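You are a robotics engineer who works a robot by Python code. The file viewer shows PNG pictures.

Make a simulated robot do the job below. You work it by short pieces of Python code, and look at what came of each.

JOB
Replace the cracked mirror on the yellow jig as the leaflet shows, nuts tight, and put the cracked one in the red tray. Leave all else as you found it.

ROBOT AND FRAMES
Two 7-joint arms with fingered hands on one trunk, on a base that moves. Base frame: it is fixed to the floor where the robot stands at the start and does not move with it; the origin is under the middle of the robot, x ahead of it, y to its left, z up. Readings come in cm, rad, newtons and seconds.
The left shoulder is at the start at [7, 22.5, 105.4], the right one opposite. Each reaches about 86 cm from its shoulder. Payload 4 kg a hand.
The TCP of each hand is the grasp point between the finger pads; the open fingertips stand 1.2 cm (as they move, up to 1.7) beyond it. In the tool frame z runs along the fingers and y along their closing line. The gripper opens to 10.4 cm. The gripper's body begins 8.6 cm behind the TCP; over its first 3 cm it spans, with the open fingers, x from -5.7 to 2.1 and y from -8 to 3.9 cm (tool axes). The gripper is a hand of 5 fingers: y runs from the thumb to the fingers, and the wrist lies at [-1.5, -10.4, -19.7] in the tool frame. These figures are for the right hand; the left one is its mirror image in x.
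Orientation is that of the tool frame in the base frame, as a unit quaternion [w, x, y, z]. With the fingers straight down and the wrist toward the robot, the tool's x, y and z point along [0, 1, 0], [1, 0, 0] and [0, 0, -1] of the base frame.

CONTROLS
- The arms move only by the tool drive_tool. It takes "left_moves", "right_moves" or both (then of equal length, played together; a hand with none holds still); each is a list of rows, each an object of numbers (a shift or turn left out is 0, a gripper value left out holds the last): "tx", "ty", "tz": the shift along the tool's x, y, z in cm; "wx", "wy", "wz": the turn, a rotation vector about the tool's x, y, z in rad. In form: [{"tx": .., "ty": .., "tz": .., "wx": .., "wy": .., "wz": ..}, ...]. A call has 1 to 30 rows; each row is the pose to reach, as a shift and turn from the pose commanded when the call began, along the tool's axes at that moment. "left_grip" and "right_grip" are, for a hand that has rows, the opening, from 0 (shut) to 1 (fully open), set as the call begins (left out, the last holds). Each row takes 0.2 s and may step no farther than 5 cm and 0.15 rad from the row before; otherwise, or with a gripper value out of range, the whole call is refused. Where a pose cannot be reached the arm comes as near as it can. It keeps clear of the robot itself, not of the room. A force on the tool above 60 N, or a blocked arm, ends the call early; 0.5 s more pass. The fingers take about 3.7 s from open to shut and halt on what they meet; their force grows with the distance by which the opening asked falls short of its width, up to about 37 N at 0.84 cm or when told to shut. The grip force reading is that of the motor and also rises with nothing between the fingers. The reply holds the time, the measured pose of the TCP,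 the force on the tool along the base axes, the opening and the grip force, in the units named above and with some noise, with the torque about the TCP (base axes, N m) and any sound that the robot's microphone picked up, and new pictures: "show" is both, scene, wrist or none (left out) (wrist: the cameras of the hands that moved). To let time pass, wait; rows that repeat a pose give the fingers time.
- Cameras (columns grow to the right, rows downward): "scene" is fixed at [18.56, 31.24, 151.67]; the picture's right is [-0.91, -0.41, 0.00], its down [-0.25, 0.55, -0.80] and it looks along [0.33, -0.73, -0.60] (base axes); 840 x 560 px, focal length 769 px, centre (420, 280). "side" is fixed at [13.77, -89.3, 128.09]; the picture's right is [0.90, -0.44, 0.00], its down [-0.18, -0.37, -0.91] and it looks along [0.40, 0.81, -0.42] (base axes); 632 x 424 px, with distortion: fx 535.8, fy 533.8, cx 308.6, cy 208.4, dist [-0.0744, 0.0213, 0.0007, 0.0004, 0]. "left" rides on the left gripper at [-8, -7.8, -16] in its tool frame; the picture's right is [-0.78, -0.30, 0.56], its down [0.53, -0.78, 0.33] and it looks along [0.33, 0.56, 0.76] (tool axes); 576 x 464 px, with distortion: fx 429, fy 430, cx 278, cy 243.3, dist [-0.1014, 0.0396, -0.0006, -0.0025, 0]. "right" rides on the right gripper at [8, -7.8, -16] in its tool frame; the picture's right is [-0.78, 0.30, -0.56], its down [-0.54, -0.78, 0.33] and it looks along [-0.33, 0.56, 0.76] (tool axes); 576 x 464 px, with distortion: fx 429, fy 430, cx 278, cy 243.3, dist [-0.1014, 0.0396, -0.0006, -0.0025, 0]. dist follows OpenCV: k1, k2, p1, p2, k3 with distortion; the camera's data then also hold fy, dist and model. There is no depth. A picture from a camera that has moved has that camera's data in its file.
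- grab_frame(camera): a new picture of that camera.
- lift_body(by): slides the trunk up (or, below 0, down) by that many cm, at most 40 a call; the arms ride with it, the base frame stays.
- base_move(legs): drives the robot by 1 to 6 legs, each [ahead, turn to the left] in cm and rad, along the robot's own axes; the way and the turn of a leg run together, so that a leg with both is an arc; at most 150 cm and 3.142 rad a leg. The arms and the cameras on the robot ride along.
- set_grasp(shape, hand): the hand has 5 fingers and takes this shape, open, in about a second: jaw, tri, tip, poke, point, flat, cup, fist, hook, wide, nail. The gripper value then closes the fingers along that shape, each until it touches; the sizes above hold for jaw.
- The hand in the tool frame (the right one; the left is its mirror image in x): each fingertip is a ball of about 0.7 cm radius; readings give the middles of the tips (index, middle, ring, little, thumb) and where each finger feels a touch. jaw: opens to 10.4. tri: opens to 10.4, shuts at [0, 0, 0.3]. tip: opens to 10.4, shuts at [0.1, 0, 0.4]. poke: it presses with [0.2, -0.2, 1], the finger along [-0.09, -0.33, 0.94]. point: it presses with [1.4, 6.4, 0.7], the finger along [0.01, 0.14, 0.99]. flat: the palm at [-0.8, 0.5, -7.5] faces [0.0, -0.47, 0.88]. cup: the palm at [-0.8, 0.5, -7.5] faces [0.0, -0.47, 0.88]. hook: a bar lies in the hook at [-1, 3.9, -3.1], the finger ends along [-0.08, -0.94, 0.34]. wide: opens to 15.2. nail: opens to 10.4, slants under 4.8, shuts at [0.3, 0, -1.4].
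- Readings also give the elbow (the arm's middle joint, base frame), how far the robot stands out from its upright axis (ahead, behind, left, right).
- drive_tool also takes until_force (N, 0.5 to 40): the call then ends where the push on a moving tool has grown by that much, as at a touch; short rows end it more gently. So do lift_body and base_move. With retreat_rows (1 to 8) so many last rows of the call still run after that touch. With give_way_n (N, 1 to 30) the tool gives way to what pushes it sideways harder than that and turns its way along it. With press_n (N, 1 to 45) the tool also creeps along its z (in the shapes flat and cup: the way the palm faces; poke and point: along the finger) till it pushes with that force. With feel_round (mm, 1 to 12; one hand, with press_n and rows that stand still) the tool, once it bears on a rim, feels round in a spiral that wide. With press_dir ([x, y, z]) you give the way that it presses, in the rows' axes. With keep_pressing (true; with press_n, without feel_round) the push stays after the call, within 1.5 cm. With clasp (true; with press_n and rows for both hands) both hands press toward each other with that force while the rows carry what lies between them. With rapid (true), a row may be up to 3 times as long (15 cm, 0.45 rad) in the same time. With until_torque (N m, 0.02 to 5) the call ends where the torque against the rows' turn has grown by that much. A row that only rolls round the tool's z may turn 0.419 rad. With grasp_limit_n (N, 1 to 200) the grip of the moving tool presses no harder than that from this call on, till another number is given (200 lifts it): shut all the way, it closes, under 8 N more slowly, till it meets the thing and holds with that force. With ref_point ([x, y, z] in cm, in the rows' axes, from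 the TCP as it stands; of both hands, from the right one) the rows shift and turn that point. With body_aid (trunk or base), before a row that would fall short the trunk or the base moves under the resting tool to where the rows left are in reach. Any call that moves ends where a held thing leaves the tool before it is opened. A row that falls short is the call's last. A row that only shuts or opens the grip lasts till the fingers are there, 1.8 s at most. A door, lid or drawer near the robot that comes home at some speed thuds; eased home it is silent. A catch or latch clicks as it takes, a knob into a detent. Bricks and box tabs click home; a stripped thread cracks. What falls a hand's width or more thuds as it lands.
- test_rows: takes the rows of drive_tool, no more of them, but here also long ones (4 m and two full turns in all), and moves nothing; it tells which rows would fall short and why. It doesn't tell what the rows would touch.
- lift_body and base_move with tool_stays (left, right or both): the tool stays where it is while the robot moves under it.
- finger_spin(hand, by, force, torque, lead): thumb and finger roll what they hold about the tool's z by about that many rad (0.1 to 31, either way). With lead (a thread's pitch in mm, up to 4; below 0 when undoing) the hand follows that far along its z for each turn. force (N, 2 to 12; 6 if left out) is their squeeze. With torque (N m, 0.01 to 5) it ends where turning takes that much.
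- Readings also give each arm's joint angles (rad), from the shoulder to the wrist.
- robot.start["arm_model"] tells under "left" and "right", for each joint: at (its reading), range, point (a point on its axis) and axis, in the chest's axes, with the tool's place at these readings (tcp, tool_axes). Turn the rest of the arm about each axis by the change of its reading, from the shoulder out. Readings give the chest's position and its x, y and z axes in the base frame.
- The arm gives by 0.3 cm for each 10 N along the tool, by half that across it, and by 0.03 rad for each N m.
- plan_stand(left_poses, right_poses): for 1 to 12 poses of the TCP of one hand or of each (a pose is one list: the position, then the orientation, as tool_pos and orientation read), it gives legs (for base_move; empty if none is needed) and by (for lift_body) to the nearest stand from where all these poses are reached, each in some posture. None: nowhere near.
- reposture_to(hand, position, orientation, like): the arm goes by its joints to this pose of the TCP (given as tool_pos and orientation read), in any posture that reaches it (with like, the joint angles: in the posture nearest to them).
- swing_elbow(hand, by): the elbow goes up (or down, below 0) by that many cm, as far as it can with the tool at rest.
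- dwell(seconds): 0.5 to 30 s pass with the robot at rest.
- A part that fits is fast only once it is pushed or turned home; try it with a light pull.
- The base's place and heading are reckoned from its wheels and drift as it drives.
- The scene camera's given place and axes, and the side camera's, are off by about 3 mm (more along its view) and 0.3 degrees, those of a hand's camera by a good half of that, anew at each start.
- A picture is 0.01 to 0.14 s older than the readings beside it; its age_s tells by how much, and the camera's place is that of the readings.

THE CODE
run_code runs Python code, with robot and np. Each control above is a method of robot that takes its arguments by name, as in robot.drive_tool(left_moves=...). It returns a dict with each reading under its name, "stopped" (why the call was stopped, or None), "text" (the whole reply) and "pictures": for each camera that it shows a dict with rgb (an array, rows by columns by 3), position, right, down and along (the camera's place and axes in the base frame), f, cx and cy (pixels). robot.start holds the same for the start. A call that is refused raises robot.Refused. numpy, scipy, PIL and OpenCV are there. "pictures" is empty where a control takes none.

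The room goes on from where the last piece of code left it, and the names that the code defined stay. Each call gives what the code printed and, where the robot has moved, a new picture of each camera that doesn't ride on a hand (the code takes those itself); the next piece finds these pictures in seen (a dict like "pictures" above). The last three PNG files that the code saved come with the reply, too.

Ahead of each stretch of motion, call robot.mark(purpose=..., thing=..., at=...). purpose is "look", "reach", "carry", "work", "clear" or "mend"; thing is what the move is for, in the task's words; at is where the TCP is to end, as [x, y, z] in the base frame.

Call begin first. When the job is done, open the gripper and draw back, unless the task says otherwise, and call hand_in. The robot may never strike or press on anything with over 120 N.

Request:
begin()

```text
The code runs in /workdir/runs/start0.
t: 0.0
left_tool_pos: [61.05, 2.07, 108.58]
left_orientation: [0.0, 0.707, 0.708, 0.0]
left_force: [-0.2, 0.7, 0.4]
left_ft_torque: [-0.01, -0.01, 0.02]
left_gripper_width: 10.4
left_grasp_force: 0.0
left_shape: jaw
left_fingertips: [[-0.57, 5.8, 0.29], [1.11, 5.9, 0.41], [2.74, 5.97, 0.02], [4.2, 5.74, -1.93], [0.01, -5.85, 0.16]]
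left_joint angles: [1.536, 0.03, -0.689, 1.337, 0.597, -2.011, 0.742]
left_elbow: [39.99, 21.81, 105.95]
right_tool_pos: [34.61, -47.19, 110.85]
right_orientation: [0.0, 0.707, 0.707, 0.001]
right_force: [-0.3, 0.0, -0.8]
right_ft_torque: [0.0, -0.02, -0.01]
right_gripper_width: 10.37
right_grasp_force: 0.0
right_shape: jaw
right_fingertips: [[0.56, 5.78, 0.34], [-1.1, 5.99, 0.41], [-2.74, 5.88, 0.05], [-4.22, 5.7, -1.92], [-0.03, -5.92, 0.16]]
right_joint angles: [0.833, 2.133, -0.333, 1.915, 2.072, -1.3, 0.126]
right_elbow: [-4.28, -51.21, 118.46]
trunk travel left (down, up): [-54.9, 39.1]
robot x, y, heading: [0.15, -0.31, -0.002]
stands out: [68.6, 27.0, 30.8, 57.7]
chest position: [0.01, -0.06, 105.36]
chest axes: [[1.0, 0.0, -0.0001], [0.0, 1.0, 0.0002], [0.0001, -0.0002, 1.0]]
at 0 s; pictures: scene, side
```

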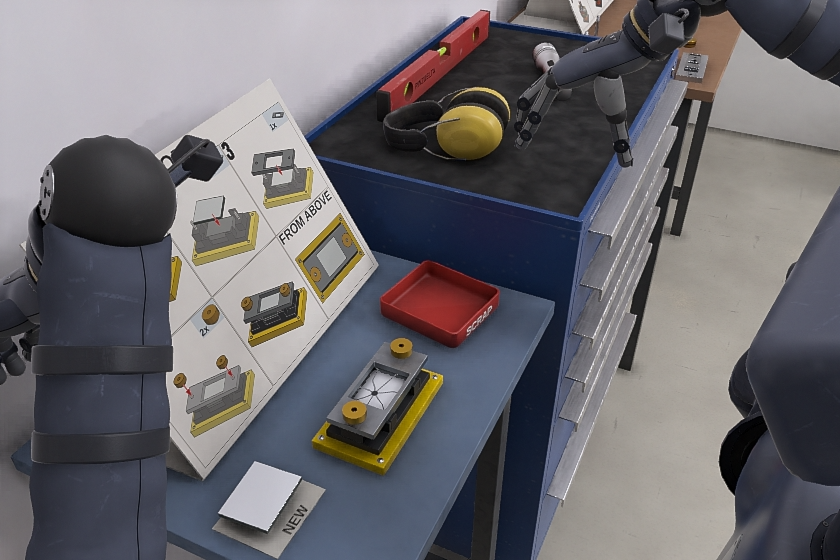

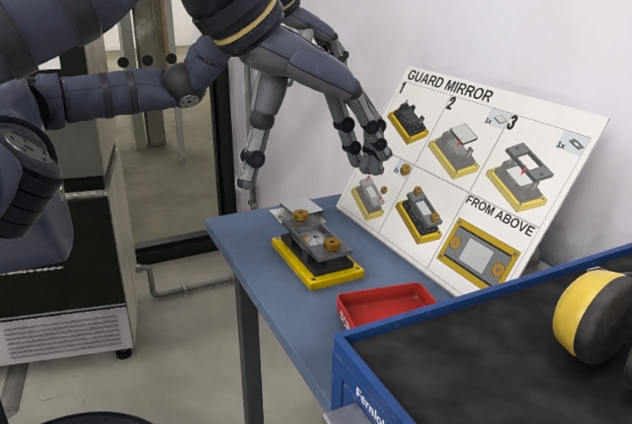

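```python
from PIL import Image
import cv2, json
print(robot.start.keys())
P=robot.start['pictures']
for k,v in P.items(): print(k,{a:b for a,b in v.items() if a!='rgb'})
def save(img,name,box=None,s=1):
    im=Image.fromarray(img)
    if box: im=im.crop(box)
    if s!=1: im=im.resize((int(im.width*s),int(im.height*s)),Image.LANCZOS)
    im.save(name)
save(P['scene']['rgb'],'a.png',(290,320,470,490),6)
l=robot.grab_frame(camera='left'); r=robot.grab_frame(camera='right')
print(l.keys())
save(l['pictures']['left']['rgb'],'b.png',None,2)
save(r['pictures']['right']['rgb'],'c.png',None,2)
print(robot.start['arm_model'])
```

```text
dict_keys(['stopped', 'text', 't', 'left_tool_pos', 'left_orientation', 'left_force', 'left_ft_torque', 'left_gripper_width', 'left_grasp_force', 'left_shape', 'left_fingertips', 'left_joint angles', 'left_elbow', 'right_tool_pos', 'right_orientation', 'right_force', 'right_ft_torque', 'right_gripper_width', 'right_grasp_force', 'right_shape', 'right_fingertips', 'right_joint angles', 'right_elbow', 'trunk travel left (down, up)', 'robot x, y, heading', 'stands out', 'chest position', 'chest axes', 'pictures', 'arm_model'])
scene {'position': array([ 18.56,  31.24, 151.67]), 'right': array([-0.9126, -0.4088,  0.    ]), 'down': array([-0.2458,  0.5486, -0.7991]), 'along': array([ 0.3267, -0.7293, -0.6012]), 'f': 769.3, 'cx': 420.0, 'cy': 280.0, 'age_s': 0.02}
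right {'position': array([ 26.68, -39.17, 126.94]), 'right': array([ 0.2974, -0.7761,  0.556 ]), 'down': array([-0.7761, -0.5357, -0.3326]), 'along': array([ 0.556 , -0.3326, -0.7618]), 'f': 429.0, 'cx': 278.0, 'cy': 243.3, 'fy': 430.0, 'dist': array([-0.1014,  0.0396, -0.0006, -0.0025,  0.    ]), 'model': 'radial', 'age_s': 0.053}
left {'position': array([ 53.27,  -5.76, 124.54]), 'right': array([-0.2953, -0.7758, -0.5576]), 'down': array([-0.7768,  0.5348, -0.3325]), 'along': array([ 0.5562,  0.335 , -0.7606]), 'f': 429.0, 'cx': 278.0, 'cy': 243.3, 'fy': 430.0, 'dist': array([-0.1014,  0.0396, -0.0006, -0.0025,  0.    ]), 'model': 'radial', 'age_s': 0.02}
side {'position': array([ 13.77, -89.3 , 128.09]), 'right': array([ 0.8957, -0.4447,  0.    ]), 'down': array([-0.1848, -0.3723, -0.9095]), 'along': array([ 0.4045,  0.8147, -0.4156]), 'f': 535.8, 'cx': 308.6, 'cy': 208.4, 'fy': 533.8, 'dist': array([-0.0744,  0.0213,  0.0007,  0.0004,  0.    ]), 'model': 'radial', 'age_s': 0.018}
dict_keys(['stopped', 'text', 'taken', 'pictures'])
{'left': {'at': [1.53554, 0.03019, -0.68906, 1.33605, 0.59673, -2.0101, 0.74124], 'range': [[-1.15192, 2.96706], [-0.40143, 2.56563], [-2.56563, 2.56563], [0.03491, 2.51327], [-2.86234, 2.86234], [-2.00713, 2.00713], [-3.00197, 3.00197]], 'point': [[6.98, 15.52, 0.0], [6.98, 22.52, 0.0], [16.87, 22.82, -0.34], [40.04, 22.24, 0.39], [44.71, 16.53, 7.32], [50.56, 3.66, 22.95], [53.87, 3.66, 18.56]], 'axis': [[0.0, -1.0, 0.0002], [0.0351, 0.0002, 0.9994], [-0.9989, -0.0301, 0.0351], [0.0009, -0.7716, -0.6361], [-0.2772, 0.611, -0.7415], [-0.5391, -0.7377, -0.4063], [-0.6019, 0.0, 0.7986]], 'slides': [False, False, False, False, False, False, False], 'tcp': [61.0, 2.15, 3.22], 'tool_axes': [[-0.0001, 1.0, -0.0001], [1.0, 0.0001, 0.0], [0.0, -0.0001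, -1.0]]}, 'right': {'at': [0.83305, 2.13332, -0.33266, 1.91532, 2.07083, -1.30062, 0.12636], 'range': [[-1.15192, 2.96706], [-0.40143, 2.56563], [-2.56563, 2.56563], [0.03491, 2.51327], [-2.86234, 2.86234], [-2.00713, 2.00713], [-3.00197, 3.00197]], 'point': [[6.98, -15.48, 0.01], [6.98, -22.48, 0.01], [3.08, -30.85, 3.56], [-4.36, -50.74, 12.88], [4.63, -51.24, 17.5], [24.11, -48.67, 25.14], [27.42, -48.67, 20.74]], 'axis': [[0.0, -1.0, 0.0002], [-0.6725, -0.0001, -0.7401], [-0.3947, -0.8458, 0.3589], [-0.372, 0.5043, 0.7793], [0.9241, 0.1218, 0.3623], [0.1013, -0.992, 0.075], [0.6018, 0.0011, -0.7987]], 'slides': [False, False, False, False, False, False, False], 'tcp': [34.55, -47.15, 5.41], 'tool_axes': [[-0.0007, 1.0, 0.0008], [1.0, 0.0007, 0.0], [0.0, 0.0008, -1.0]]}}
at 0 s; pictures: a.png, b.png, c.png
```

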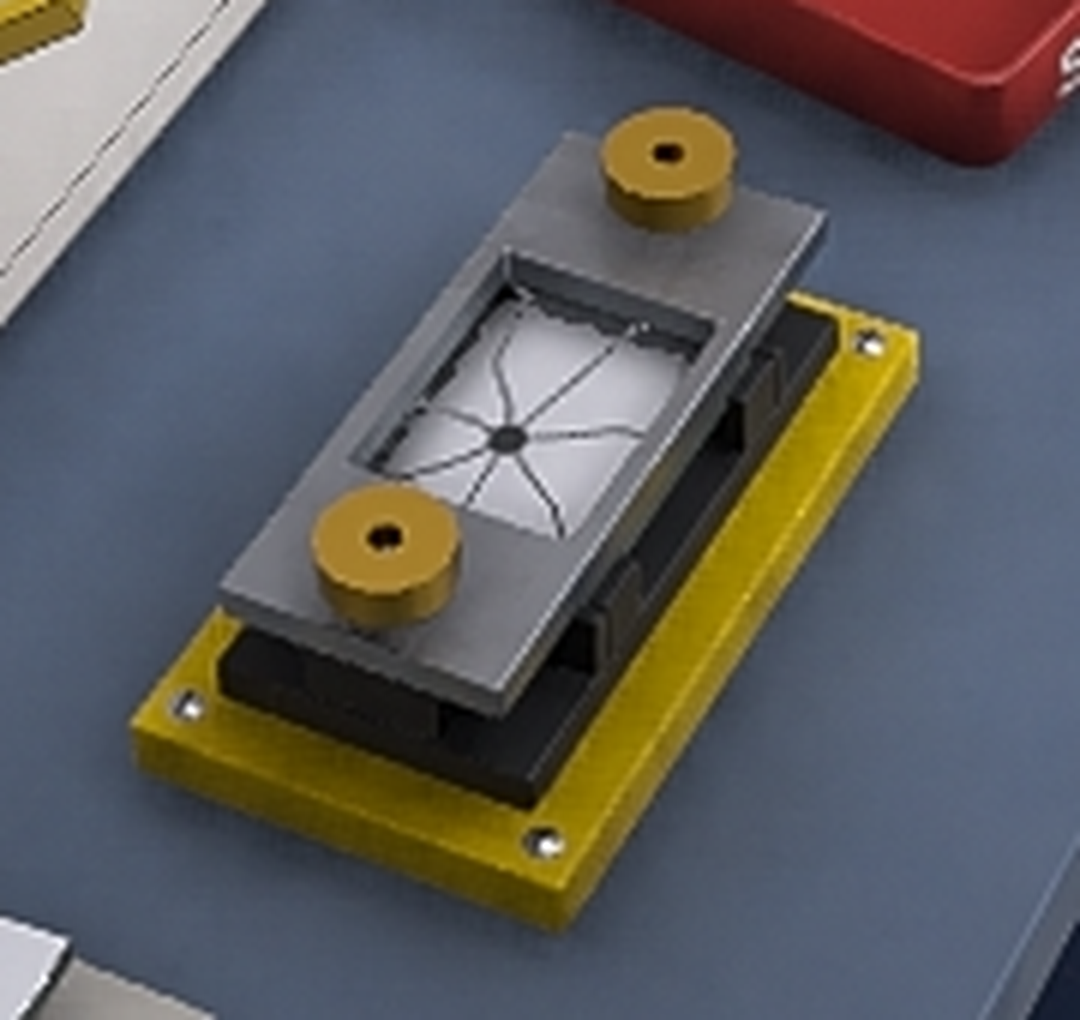

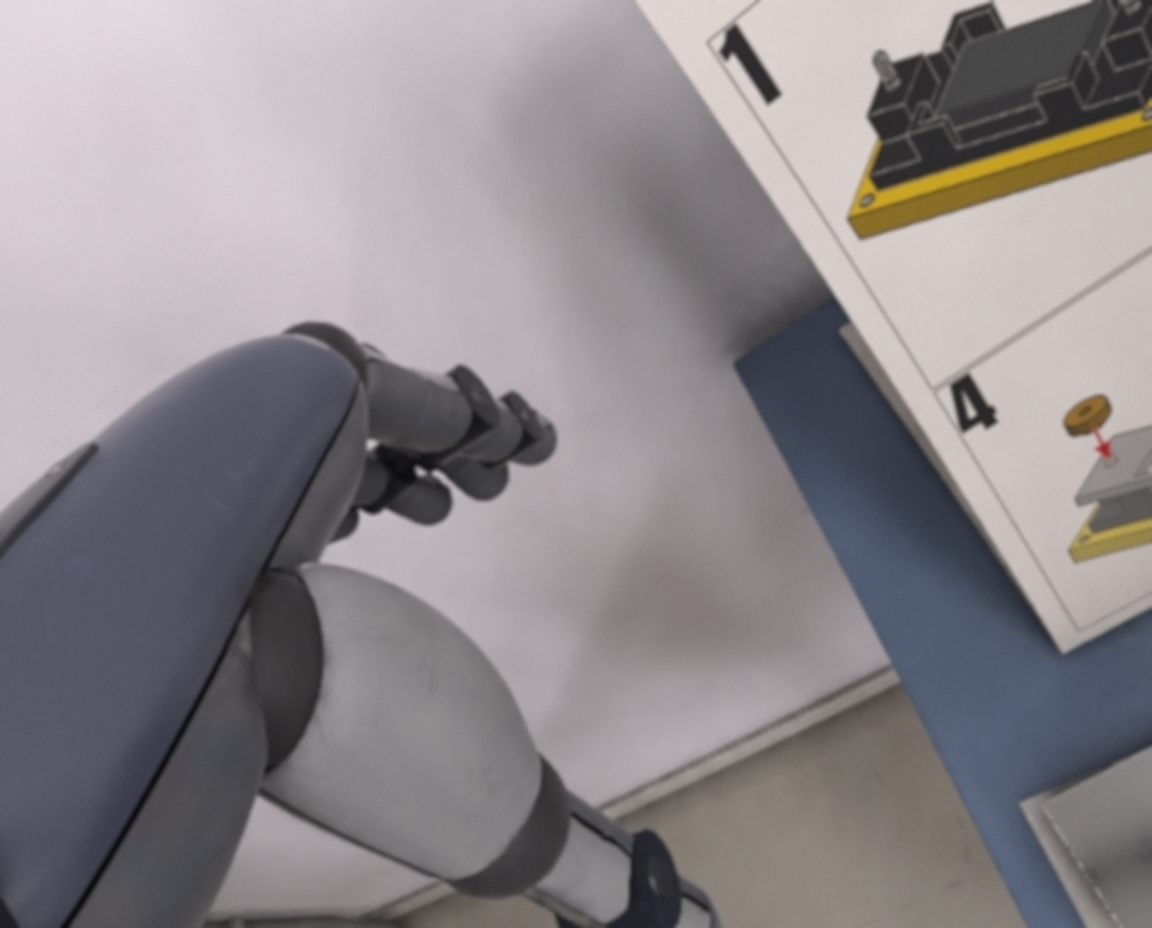

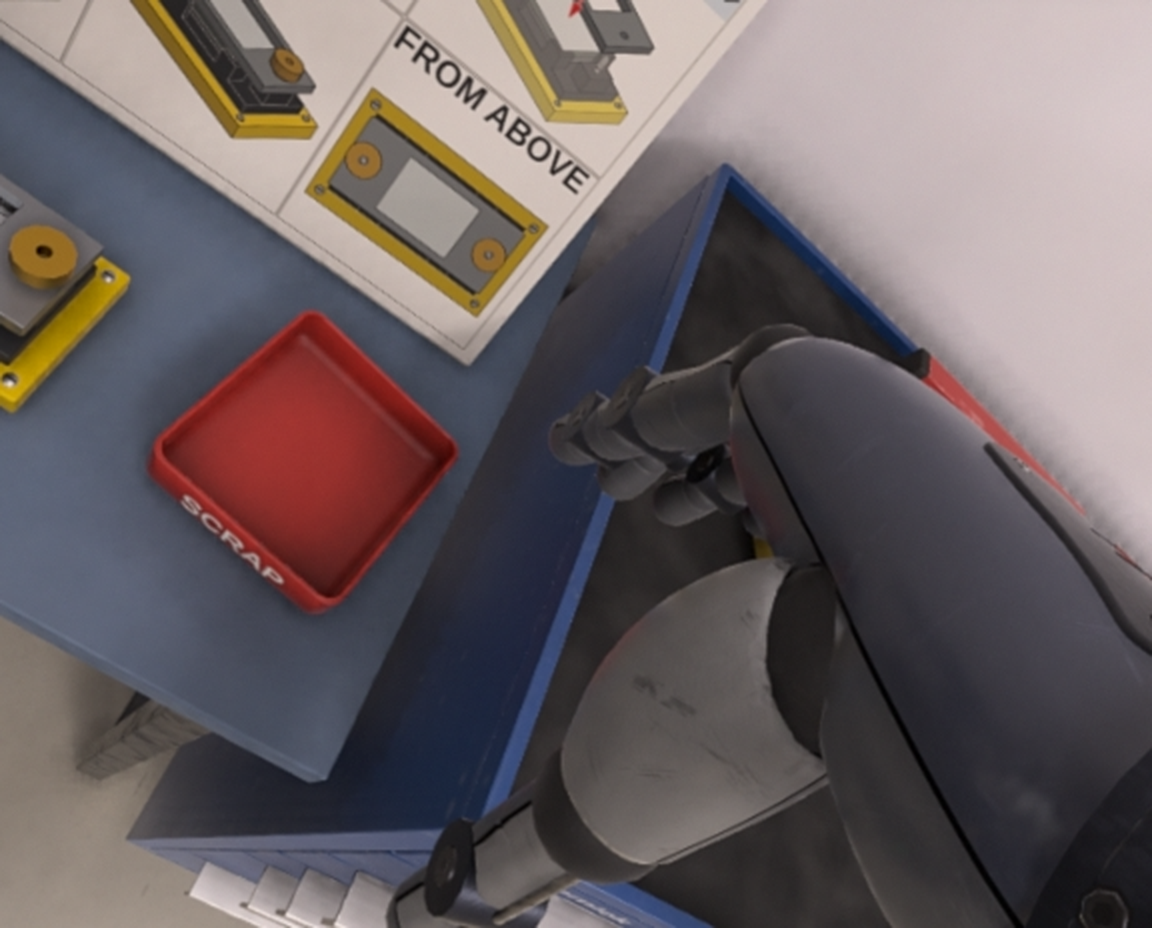

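```python
def grab(cam,n=6):
    ims=[]
    for i in range(n):
        p=robot.grab_frame(camera=cam)['pictures'][cam]
        ims.append(p['rgb'].astype(float))
    q=dict(p); q['rgb']=np.clip(np.mean(ims,0),0,255).astype(np.uint8); q['f32']=np.mean(ims,0)
    return q
S0=grab('scene',8); D0=grab('side',8); L0=grab('left',4); R0=grab('right',4)
save(D0['rgb'],'a.png',(330,55,620,305),4.5)
save(S0['rgb'],'b.png',(160,70,390,490),3.5)
save(D0['rgb'],'c.png',(255,185,385,300),9)
```

```text
at 0 s; pictures: a.png, b.png, c.png
```

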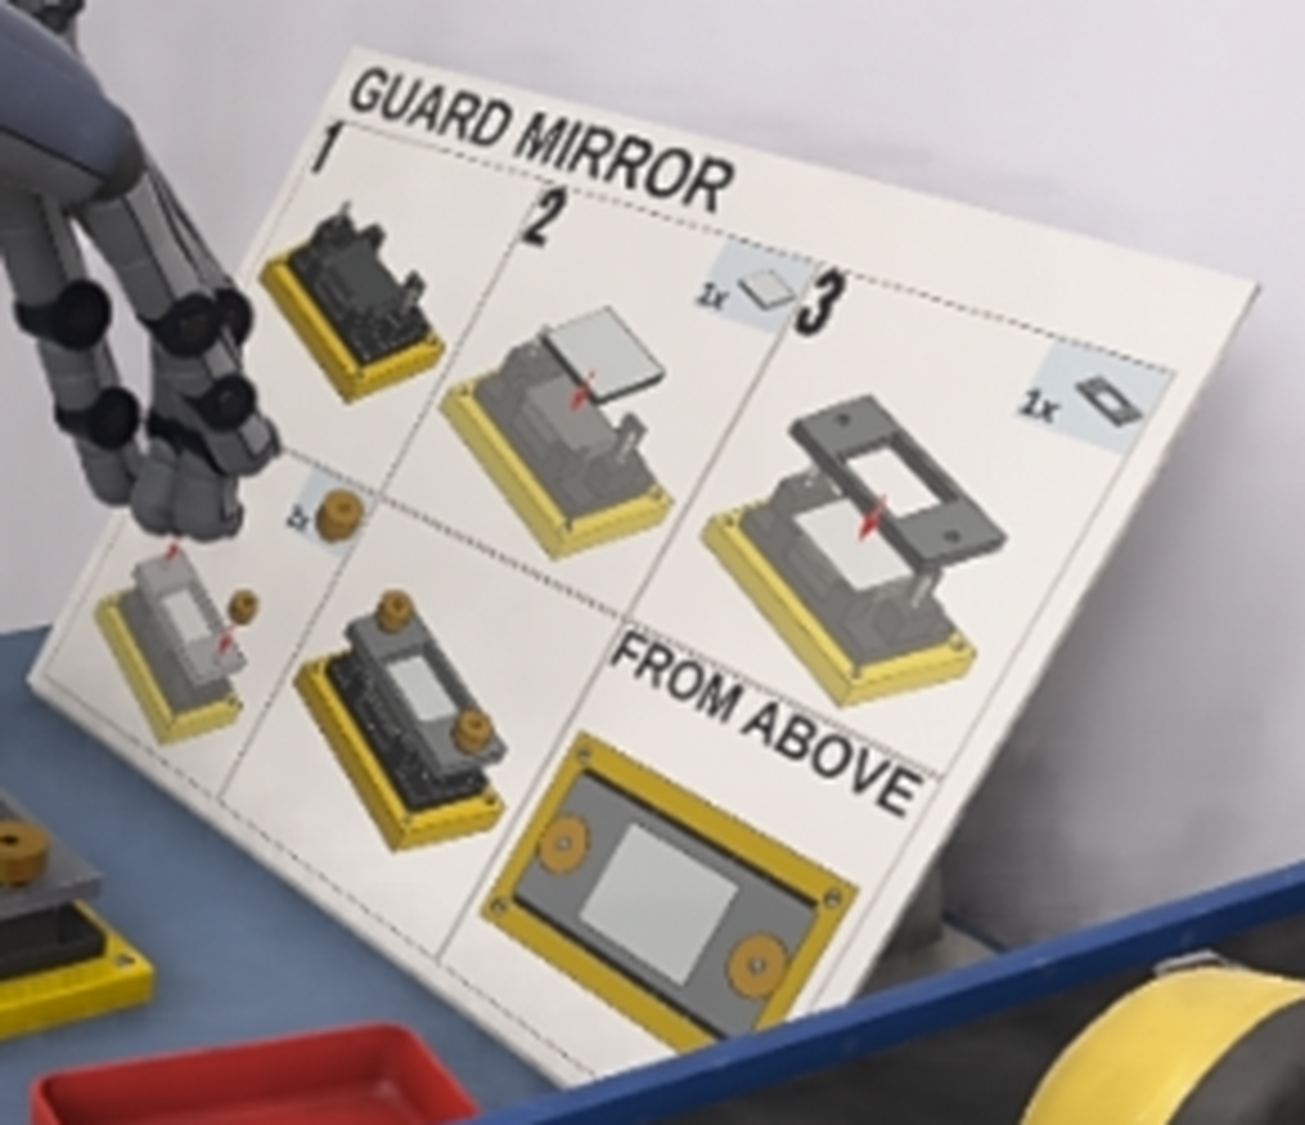

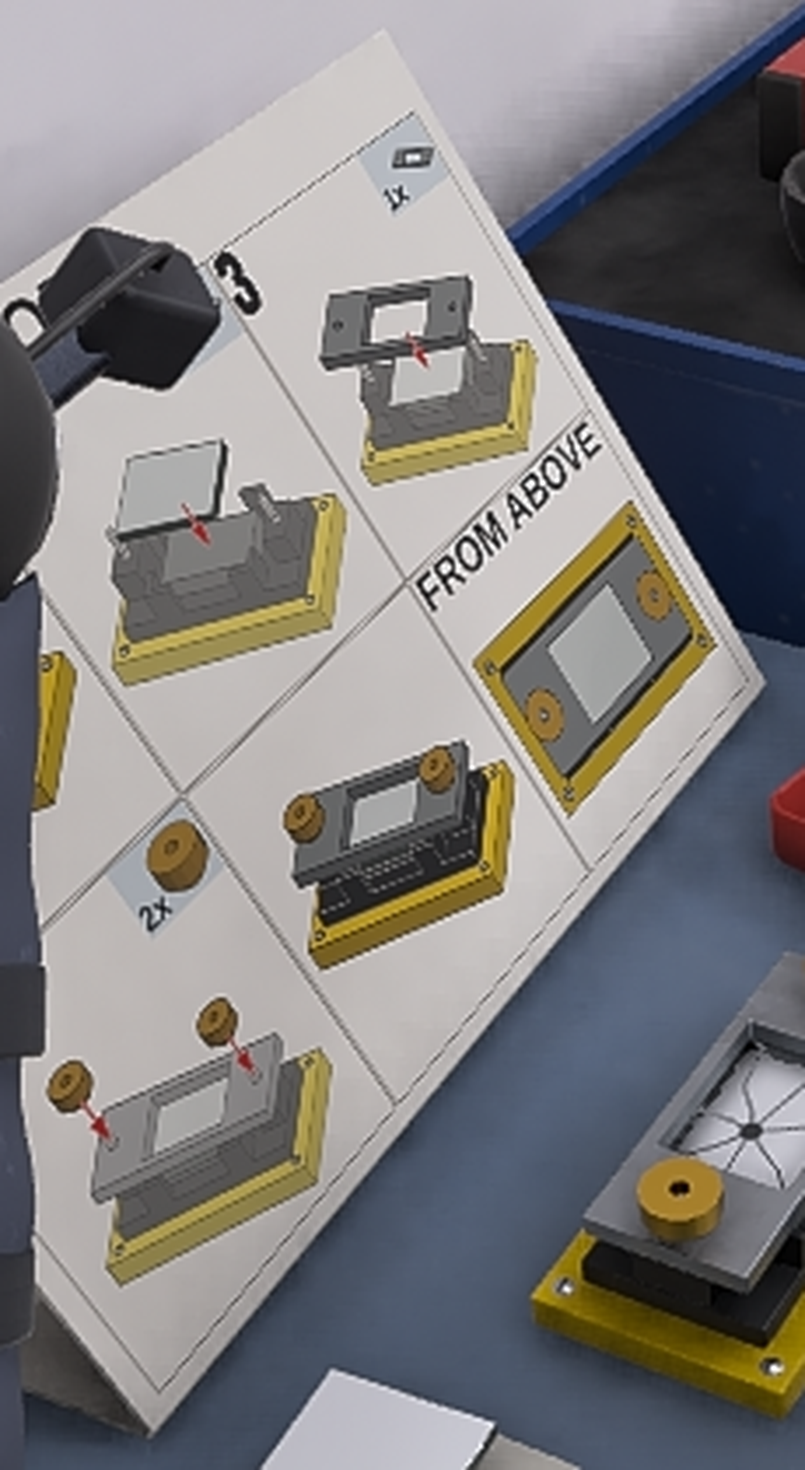

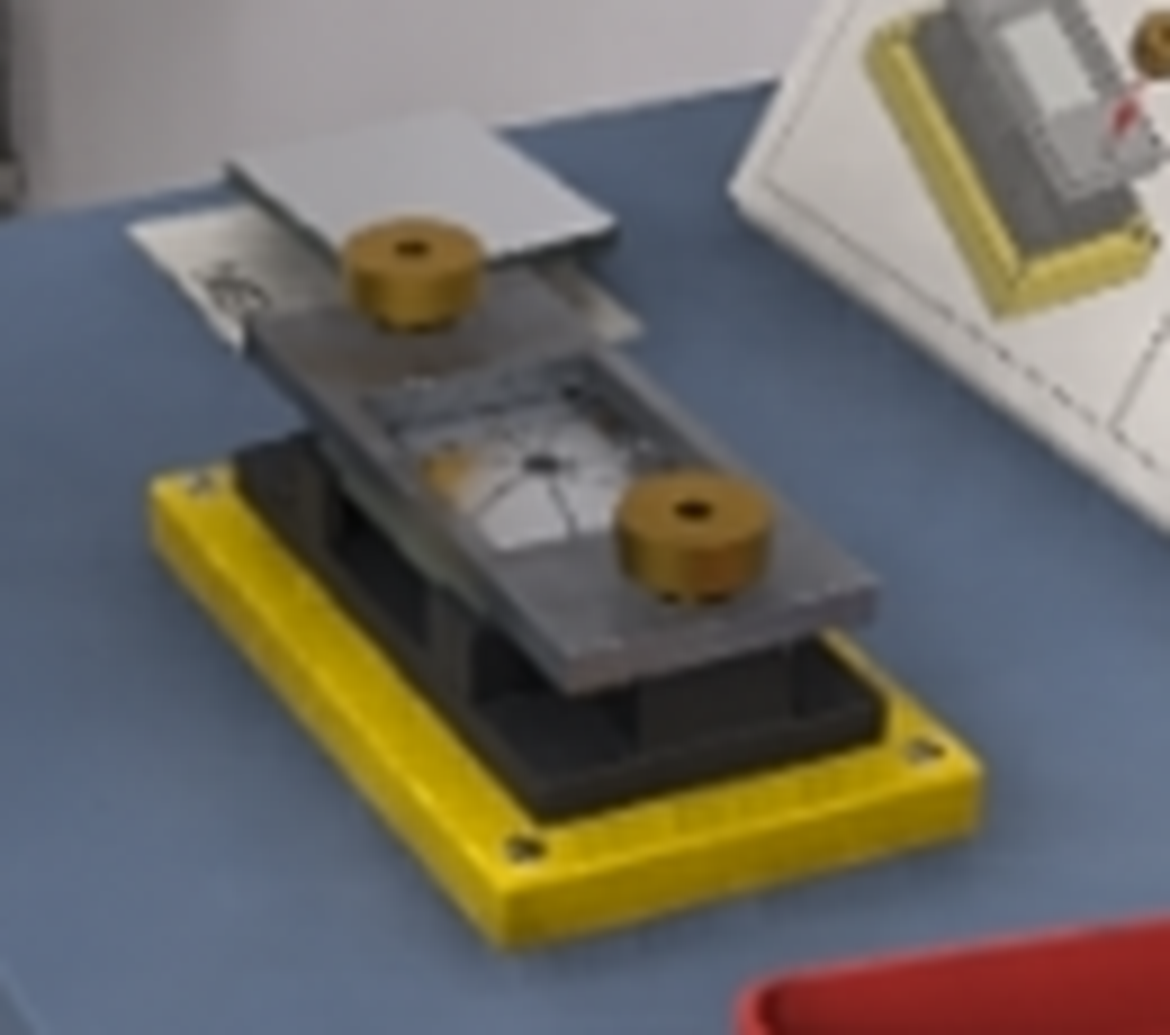

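```python
def ray(p,u,v):
    x=(u-p['cx'])/p['f']; y=(v-p['cy'])/p.get('fy',p['f'])
    if 'dist' in p:
        K=np.eye(3)
        q=cv2.undistortPointsIter(np.array([[[x,y]]],float),K,np.array(p['dist'],float),None,None,(3,100,1e-10))[0,0] if hasattr(cv2,'undistortPointsIter') else cv2.undistortPoints(np.array([[[x,y]]],float),K,np.array(p['dist'],float))[0,0]
        x,y=q
    d=x*np.array(p['right'])+y*np.array(p['down'])+np.array(p['along'])
    return np.array(p['position'],float),d/np.linalg.norm(d)
def proj(p,X):
    X=np.atleast_2d(np.array(X,float))-np.array(p['position'])
    z=X@np.array(p['along']); x=X@np.array(p['right'])/z; y=X@np.array(p['down'])/z
    if 'dist' in p:
        k1,k2,p1,p2,k3=p['dist']; r2=x*x+y*y; s=1+k1*r2+k2*r2**2+k3*r2**3
        x,y=x*s+2*p1*x*y+p2*(r2+2*x*x), y*s+p1*(r2+2*y*y)+2*p2*x*y
    return np.c_[p['cx']+p['f']*x,p['cy']+p.get('fy',p['f'])*y]
def tri(*obs):
    A=np.zeros((3,3));b=np.zeros(3);rs=[]
    for p,u,v in obs:
        o,d=ray(p,u,v);M=np.eye(3)-np.outer(d,d);A+=M;b+=M@o;rs.append((o,M))
    X=np.linalg.solve(A,b)
    return X.round(2),[round(float(np.linalg.norm(M@(X-o))),2) for o,M in rs]
def onz(p,u,v,z):
    o,d=ray(p,u,v);return (o+d*(z-o[2])/d[2]).round(2)
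s=lambda x,y:(S0,290+x/6,320+y/6)
d=lambda x,y:(D0,255+x/9,185+y/9)
rr=lambda x,y:(R0,x/2,y/2)
print('nutL',tri(s(385,538),d(411,247)))
print('nutR',tri(s(668,153),d(693,509)),tri(s(668,153),rr(44,251)),tri(d(693,509),rr(44,251)))
print('screw near L',tri(s(542,843),d(201,482)))
print('screw near R',tri(s(868,343),d(525,849)),tri(s(868,343),rr(9,380)),tri(d(525,849),rr(9,380)))
print('screw far R',tri(rr(108,276),d(922,750)))
print('frame nearL',tri(s(500,690),d(246,318)))
print('frame nearR',tri(s(826,211),d(565,660)))
print('frame farR',tri(s(567,131),d(877,578)))
print('yellow bottom nearR',tri(s(918,375),d(507,950)))
save(S0['rgb'],'a.png',(195,445,345,560),7)
save(S0['rgb'],'b.png',(360,240,570,360),5)
save(L0['rgb'],'c.png',(400,0,576,140),6)
```

```text
nutL (array([ 48.02, -17.92,  91.37]), [0.28, 0.28])
nutR (array([ 47.74, -29.1 ,  91.43]), [0.31, 0.31]) (array([ 47.59, -28.78,  91.81]), [0.27, 0.27]) (array([ 47.78, -28.55,  90.95]), [0.01, 0.01])
screw near L (array([ 44.37, -16.43,  86.66]), [0.23, 0.23])
screw near R (array([ 44.03, -30.41,  86.69]), [0.27, 0.27]) (array([ 43.85, -30.07,  87.09]), [0.28, 0.28]) (array([ 43.98, -29.9 ,  86.21]), [0.06, 0.06])
screw far R (array([ 51.41, -30.06,  86.19]), [0.02, 0.02])
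frame nearL (array([ 45.22, -16.72,  89.98]), [0.23, 0.23])
frame nearR (array([ 44.85, -30.29,  89.97]), [0.35, 0.35])
frame farR (array([ 50.55, -30.27,  90.03]), [0.31, 0.31])
yellow bottom nearR (array([ 43.27, -31.21,  85.42]), [0.24, 0.24])
at 0 s; pictures: a.png, b.png, c.png
```

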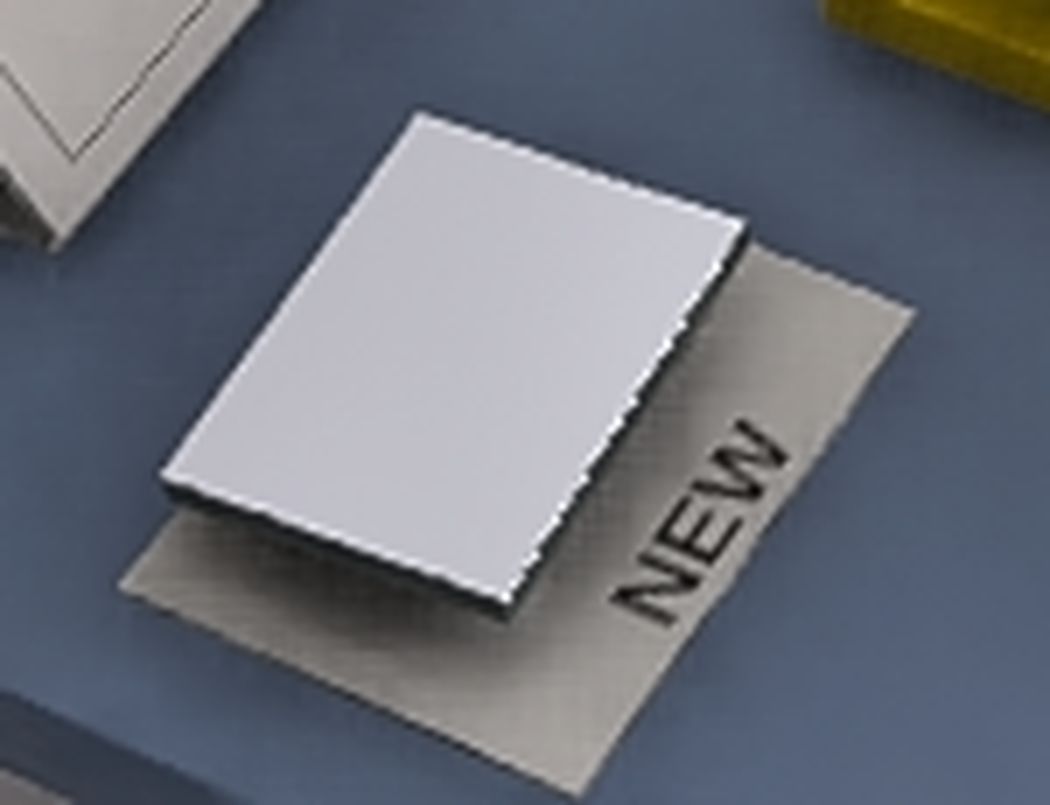

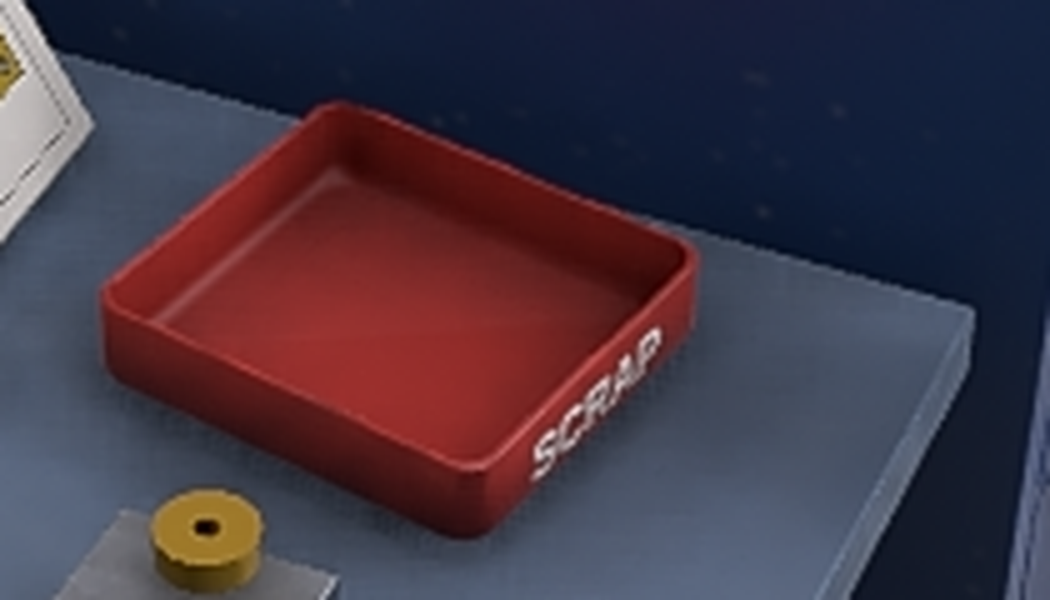

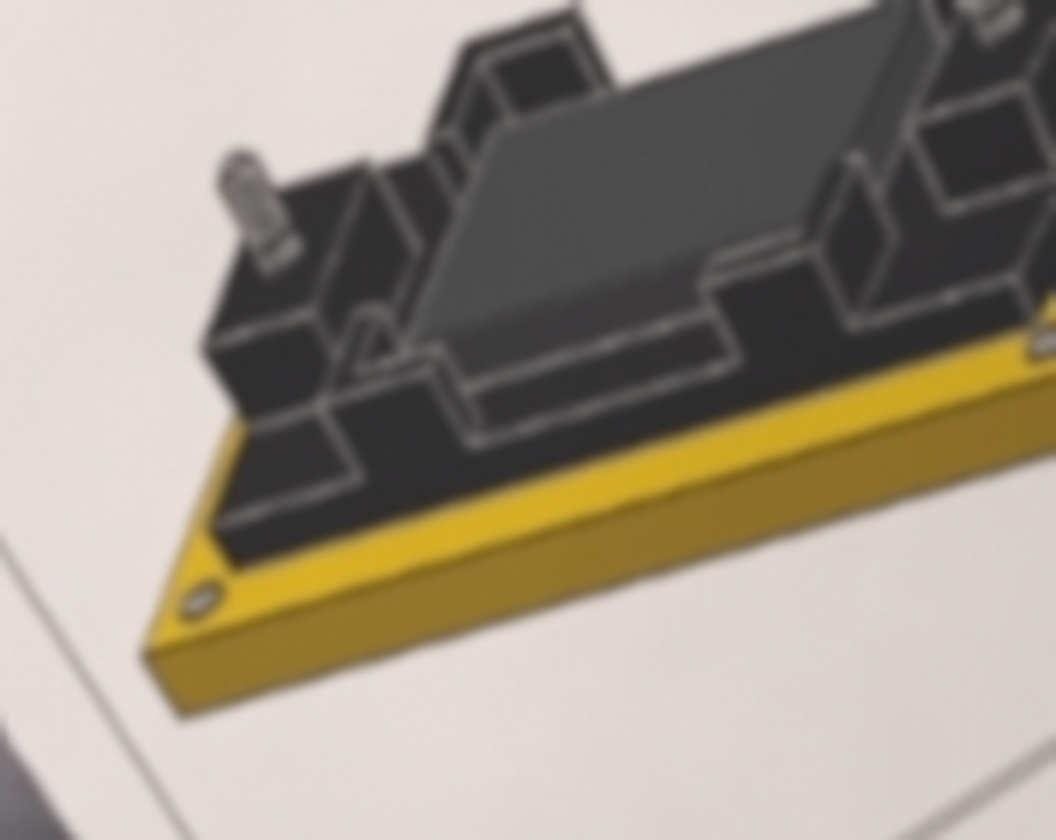

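```python
sm=lambda x,y:(S0,195+x/7,445+y/7)
st=lambda x,y:(S0,360+x/5,240+y/5)
print('new nearL',tri(sm(508,600),d(227,160)))
print('new farL',tri(sm(162,474),d(463,112)))
print('new farR',tri(sm(418,112),d(617,217)))
for z in (87.3,87.6,):
    print([onz(*sm(*q),z) for q in [(508,600),(162,474),(418,112),(746,220)]])
print('card nearL',tri(sm(580,798),d(128,228)))
print('card',[onz(*sm(*q),85.3) for q in [(580,798),(118,585),(915,313)]])
print('tray rim',tri(st(340,102),rr(458,452)),tri(st(103,292),rr(312,312)),tri(st(470,470),rr(155,448)),tri(st(697,250),rr(325,607)))
print('table corner nearR',tri(st(973,313),rr(327,778)))
print('table nearL',onz(D0,206,219,85.2))
print('table far L',onz(L0,735/2,364/2,85.2), onz(S0,12,457,85.3))
print('leaflet bottom L',tri(sm(55,250),d(733,195)))
print('leaflet bottom R',tri(st(93,125),rr(470,365)))
print('leaflet top R',tri((S0,270,78.5),(D0,330+1260/4.5,55+282/4.5)))
print('cabinet corner near',tri((S0,582,220),(D0,335,336)))
print('cabinet corner far',tri((S0,300,143),rr(725,165)))
print('frame',[onz(*s(*q),90.0) for q in [(500,690),(222,587),(567,131),(826,211)]])
print('window',[onz(*s(*q),90.0) for q in [(349,461),(507,251),(717,320)]])
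print('nut L',[onz(*s(*q),91.4) for q in [(311,540),(459,540)]])
print('yellow',[onz(*s(*q),86.65) for q in [(132,724),(565,889),(918,335)]])
print(robot.start['text'])
```

```text
new nearL (array([50.38, -3.9 , 87.02]), [0.23, 0.23])
new farL (array([56.04, -3.67, 86.96]), [0.24, 0.24])
new farR (array([ 56.21, -10.46,  87.24]), [0.27, 0.27])
[array([50.49, -3.84, 87.3 ]), array([56.12, -3.59, 87.3 ]), array([ 56.48, -10.55,  87.3 ]), array([ 50.89, -10.83,  87.3 ])]
[array([50.34, -3.67, 87.6 ]), array([55.94, -3.43, 87.6 ]), array([ 56.31, -10.36,  87.6 ]), array([ 50.74, -10.64,  87.6 ])]
card nearL (array([48.61, -2.59, 85.24]), [0.21, 0.21])
card [array([48.82, -2.64, 85.3 ]), array([56.73, -2.85, 85.3 ]), array([ 48.67, -11.68,  85.3 ])]
tray rim (array([ 53.35, -49.8 ,  88.46]), [0.37, 0.37]) (array([ 55.51, -39.21,  88.54]), [0.39, 0.39]) (array([ 44.14, -36.85,  88.41]), [0.29, 0.29]) (array([ 41.65, -47.05,  88.87]), [0.43, 0.43])
table corner nearR (array([ 35.2 , -51.46,  85.81]), [0.2, 0.2])
table nearL [36.4  -1.02 85.2 ]
table far L [81.97 -1.26 85.2 ] [82.32 -1.42 85.3 ]
leaflet bottom L (array([60.8 , -7.14, 85.46]), [0.25, 0.25])
leaflet bottom R (array([ 60.72, -48.71,  86.21]), [0.32, 0.32])
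leaflet top R (array([ 75.9 , -48.82, 111.73]), [0.39, 0.39])
cabinet corner near (array([ 33.75, -55.05,  97.33]), [0.3, 0.3])
cabinet corner far (array([ 76.11, -54.69,  99.31]), [0.68, 0.68])
frame [array([ 45.47, -16.82,  90.  ]), array([ 51.12, -16.94,  90.  ]), array([ 50.91, -30.51,  90.  ]), array([ 45.21, -30.47,  90.  ])]
window [array([ 50.53, -20.64,  90.  ]), array([ 50.42, -26.89,  90.  ]), array([ 45.88, -26.81,  90.  ])]
nut L [array([ 49.5 , -17.47,  91.4 ]), array([ 47.1 , -18.55,  91.4 ])]
yellow [array([ 52.72, -15.94,  86.65]), array([ 43.79, -15.78,  86.65]), array([ 43.5 , -31.22,  86.65])]
t: 0.0
left_tool_pos: [61.05, 2.07, 108.58]
left_orientation: [0.0, 0.707, 0.708, 0.0]
left_force: [-0.2, 0.7, 0.4]
left_ft_torque: [-0.01, -0.01, 0.02]
left_gripper_width: 10.4
left_grasp_force: 0.0
left_shape: jaw
left_fingertips: [[-0.57, 5.8, 0.29], [1.11, 5.9, 0.41], [2.74, 5.97, 0.02], [4.2, 5.74, -1.93], [0.01, -5.85, 0.16]]
left_joint angles: [1.536, 0.03, -0.689, 1.337, 0.597, -2.011, 0.742]
left_elbow: [39.99, 21.81, 105.95]
right_tool_pos: [34.61, -47.19, 110.85]
right_orientation: [0.0, 0.707, 0.707, 0.001]
right_force: [-0.3, 0.0, -0.8]
right_ft_torque: [0.0, -0.02, -0.01]
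right_gripper_width: 10.37
right_grasp_force: 0.0
right_shape: jaw
right_fingertips: [[0.56, 5.78, 0.34], [-1.1, 5.99, 0.41], [-2.74, 5.88, 0.05], [-4.22, 5.7, -1.92], [-0.03, -5.92, 0.16]]
right_joint angles: [0.833, 2.133, -0.333, 1.915, 2.072, -1.3, 0.126]
right_elbow: [-4.28, -51.21, 118.46]
trunk travel left (down, up): [-54.9, 39.1]
robot x, y, heading: [0.15, -0.31, -0.002]
stands out: [68.6, 27.0, 30.8, 57.7]
chest position: [0.01, -0.06, 105.36]
chest axes: [[1.0, 0.0, -0.0001], [0.0, 1.0, 0.0002], [0.0001, -0.0002, 1.0]]
at 0 s; pictures: none, as the robot has not moved
```

```python
from scipy.spatial.transform import Rotation as Rot
from scipy.optimize import least_squares
RD=np.array([[0,1,0],[1,0,0],[0,0,-1]],float).T
def Ryaw(a): return Rot.from_rotvec([0,0,a]).as_matrix()@RD
def quat(R):
    q=Rot.from_matrix(R).as_quat(); return [float(q[3]),float(q[0]),float(q[1]),float(q[2])]
def qR(q): return Rot.from_quat([q[1],q[2],q[3],q[0]]).as_matrix()
pts=[(47.8,-28.8,91),(48,-17.7,91),(48.6,-43.2,87),(53.3,-7.2,87),(39.5,-30,86),(39.5,-10,86),(48,-23,100),(53.3,-7.2,97)]
print(robot.plan_stand(right_poses=[list(p)+quat(RD) for p in pts]))
p0=np.array(robot.start['right_tool_pos'])
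for p in pts:
    dl=RD.T@(np.array(p)-p0)
    print(p,robot.test_rows(right_moves=[dict(tx=dl[0],ty=dl[1],tz=dl[2])])['text'])
AM=robot.start['arm_model']
def fk(hand,q,chest=(0,0,105.36),axes=np.eye(3),allp=False):
    m=AM[hand];R=np.eye(3);t=np.zeros(3);ps=[]
    for i in range(7):
        a=np.array(m['axis'][i]);a=a/np.linalg.norm(a);p=np.array(m['point'][i])
        ps.append(R@p+t)
        Ri=Rot.from_rotvec(a*(q[i]-m['at'][i])).as_matrix()
        t=R@(p-Ri@p)+t;R=R@Ri
    A=np.array(axes).T
    P=A@(R@np.array(m['tcp'])+t)+np.array(chest);RR=A@R@np.array(m['tool_axes']).T
    if allp: return P,RR,[A@x+np.array(chest) for x in ps]
    return P,RR
def ik(hand,P,R,q0,cz):
    rg=np.array(AM[hand]['range'])
    def f(q):
        p,r=fk(hand,q,(0,0,cz))
        return np.r_[p-P,30*Rot.from_matrix(r@R.T).as_rotvec(),0.05*(q-q0)]
    s_=least_squares(f,np.clip(q0,rg[:,0]+1e-3,rg[:,1]-1e-3),bounds=(rg[:,0],rg[:,1]))
    return s_.x,np.linalg.norm(s_.fun[:6])
q0=np.array(AM['right']['at'])
for cz in (105.4,120,130):
    print(cz)
    for p in pts:
        q,e=ik('right',np.array(p),RD,q0,cz);print(p,q.round(2),round(e,2),fk('right',q,(0,0,cz),allp=True)[2][3].round(0))
```

```text
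{'stopped': None, 'text': 'legs: []\nby: 0.0', 'legs': [], 'by': 0.0, 'pictures': {}}
(47.8, -28.8, 91) every row is in reach
right fingertips at the last pose, as now bent (base frame): [[53.5, -28.1, 90.7], [53.6, -29.8, 90.6], [53.6, -31.5, 91.0], [53.4, -33.1, 92.9], [41.8, -28.8, 90.8]]
(48, -17.7, 91) every row is in reach
right fingertips at the last pose, as now bent (base frame): [[53.7, -17.0, 90.7], [53.8, -18.7, 90.6], [53.8, -20.4, 91.0], [53.6, -22.0, 92.9], [42.0, -17.7, 90.8]]
(48.6, -43.2, 87) every row is in reach
right fingertips at the last pose, as now bent (base frame): [[54.3, -42.5, 86.6], [54.5, -44.2, 86.5], [54.5, -45.9, 86.9], [54.3, -47.4, 88.8], [42.7, -43.2, 86.7]]
(53.3, -7.2, 87) every row is in reach
right fingertips at the last pose, as now bent (base frame): [[59.0, -6.5, 86.7], [59.1, -8.2, 86.6], [59.1, -9.9, 87.0], [58.9, -11.4, 88.9], [47.3, -7.2, 86.8]]
(39.5, -30, 86) every row is in reach
right fingertips at the last pose, as now bent (base frame): [[45.2, -29.4, 85.7], [45.3, -31.1, 85.6], [45.3, -32.8, 86.0], [45.1, -34.3, 87.9], [33.5, -30.0, 85.8]]
(39.5, -10, 86) right hand would fall short: row 1 (row 1: joint 4 at its end (1 is at the shoulder); short by 20.8 cm and 0.0 rad; another posture of the arm reaches the last pose; with body_aid the robot looks for a place from which the rows are in reach)
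right fingertips at the last pose, as now bent (base frame): [[45.2, -9.4, 85.7], [45.3, -11.1, 85.6], [45.3, -12.8, 86.0], [45.1, -14.3, 87.9], [33.5, -10.0, 85.8]]
(48, -23, 100) every row is in reach
right fingertips at the last pose, as now bent (base frame): [[53.7, -22.4, 99.7], [53.8, -24.1, 99.6], [53.8, -25.8, 100.0], [53.6, -27.3, 101.9], [42.0, -23.0, 99.8]]
(53.3, -7.2, 97) every row is in reach
right fingertips at the last pose, as now bent (base frame): [[59.0, -6.6, 96.7], [59.1, -8.3, 96.6], [59.1, -10.0, 97.0], [58.9, -11.5, 98.9], [47.3, -7.2, 96.8]]
105.4
(47.8, -28.8, 91) [-0.34  2.24  0.26  2.23  1.32 -0.71  1.2 ] 0.0 [ 16. -48. 124.]
(48, -17.7, 91) [-0.53  2.57  0.52  2.25  1.29 -0.73  1.62] 0.0 [ 23. -40. 129.]
(48.6, -43.2, 87) [-0.03  1.74 -0.05  1.99  1.37 -0.85  0.55] 0.0 [  9. -55. 111.]
(53.3, -7.2, 87) [-1.15  2.57  1.14  2.02  1.12 -1.15  1.59] 1.67 [ 34. -39. 116.]
(39.5, -30, 86) [ 0.59  1.55 -0.57  2.51  1.03 -1.23  1.04] 0.0 [  9. -55. 105.]
(39.5, -10, 86) [-1.    2.57  1.03  2.48  1.06 -1.28  2.  ] 0.0 [ 32. -39. 120.]
(48, -23, 100) [-0.18  2.57  0.32  2.16  1.82 -0.64  1.05] 0.0 [ 14. -40. 133.]
(53.3, -7.2, 97) [-1.15  2.57  1.44  1.93  1.3  -1.39  1.39] 0.4 [ 33. -39. 117.]
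120
(47.8, -28.8, 91) [ 0.53  1.17 -0.71  2.2   0.71 -1.24  0.91] 0.0 [ 16. -52. 109.]
(48, -17.7, 91) [-1.1   2.47  0.65  2.22  0.69 -0.93  1.92] 0.0 [ 31. -42. 131.]
(48.6, -43.2, 87) [ 0.35  1.45 -0.69  1.9   0.97 -0.73  0.63] 0.0 [ 10. -55. 116.]
(53.3, -7.2, 87) [-1.15  2.57  0.74  2.07  0.77 -0.8   1.89] 7.72 [ 34. -39. 130.]
(39.5, -30, 86) [ 0.15  1.38 -0.66  2.37  0.47 -1.03  1.16] 0.0 [ 10. -55. 113.]
(39.5, -10, 86) [ 0.55  0.63 -1.11  2.35  0.18 -1.73  1.23] 0.0 [ 22. -41.  97.]
(48, -23, 100) [-0.69  2.32  0.49  2.27  1.01 -0.8   1.59] 0.0 [ 23. -46. 137.]
(53.3, -7.2, 97) [-1.15  2.57  1.    2.05  1.02 -1.03  1.68] 3.07 [ 34. -39. 131.]
130
(47.8, -28.8, 91) [ 0.31  1.04 -0.71  2.04  0.48 -1.07  0.9 ] 0.0 [ 14. -50. 114.]
(48, -17.7, 91) [ 0.48  0.77 -0.92  2.06  0.3  -1.33  1.03] 0.0 [ 19. -44. 109.]
(48.6, -43.2, 87) [ 0.14  1.22 -0.58  1.72  0.78 -0.64  0.58] 0.0 [ 10. -53. 118.]
(53.3, -7.2, 87) [ 0.64  0.44 -1.1   1.71  0.19 -1.32  1.09] 0.0 [ 26. -35. 106.]
(39.5, -30, 86) [-0.14  1.08 -0.51  2.15  0.24 -0.94  0.99] 0.0 [  6. -51. 114.]
(39.5, -10, 86) [ 0.31  0.61 -1.09  2.13 -0.04 -1.45  1.19] 0.0 [ 17. -40. 104.]
(48, -23, 100) [ 0.61  0.98 -0.82  2.21  0.58 -1.39  0.99] 0.0 [ 19. -49. 115.]
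(53.3, -7.2, 97) [-1.15  2.57  0.74  2.07  0.77 -0.8   1.89] 7.72 [ 34. -39. 140.]
at 0 s; pictures: scene, side
```

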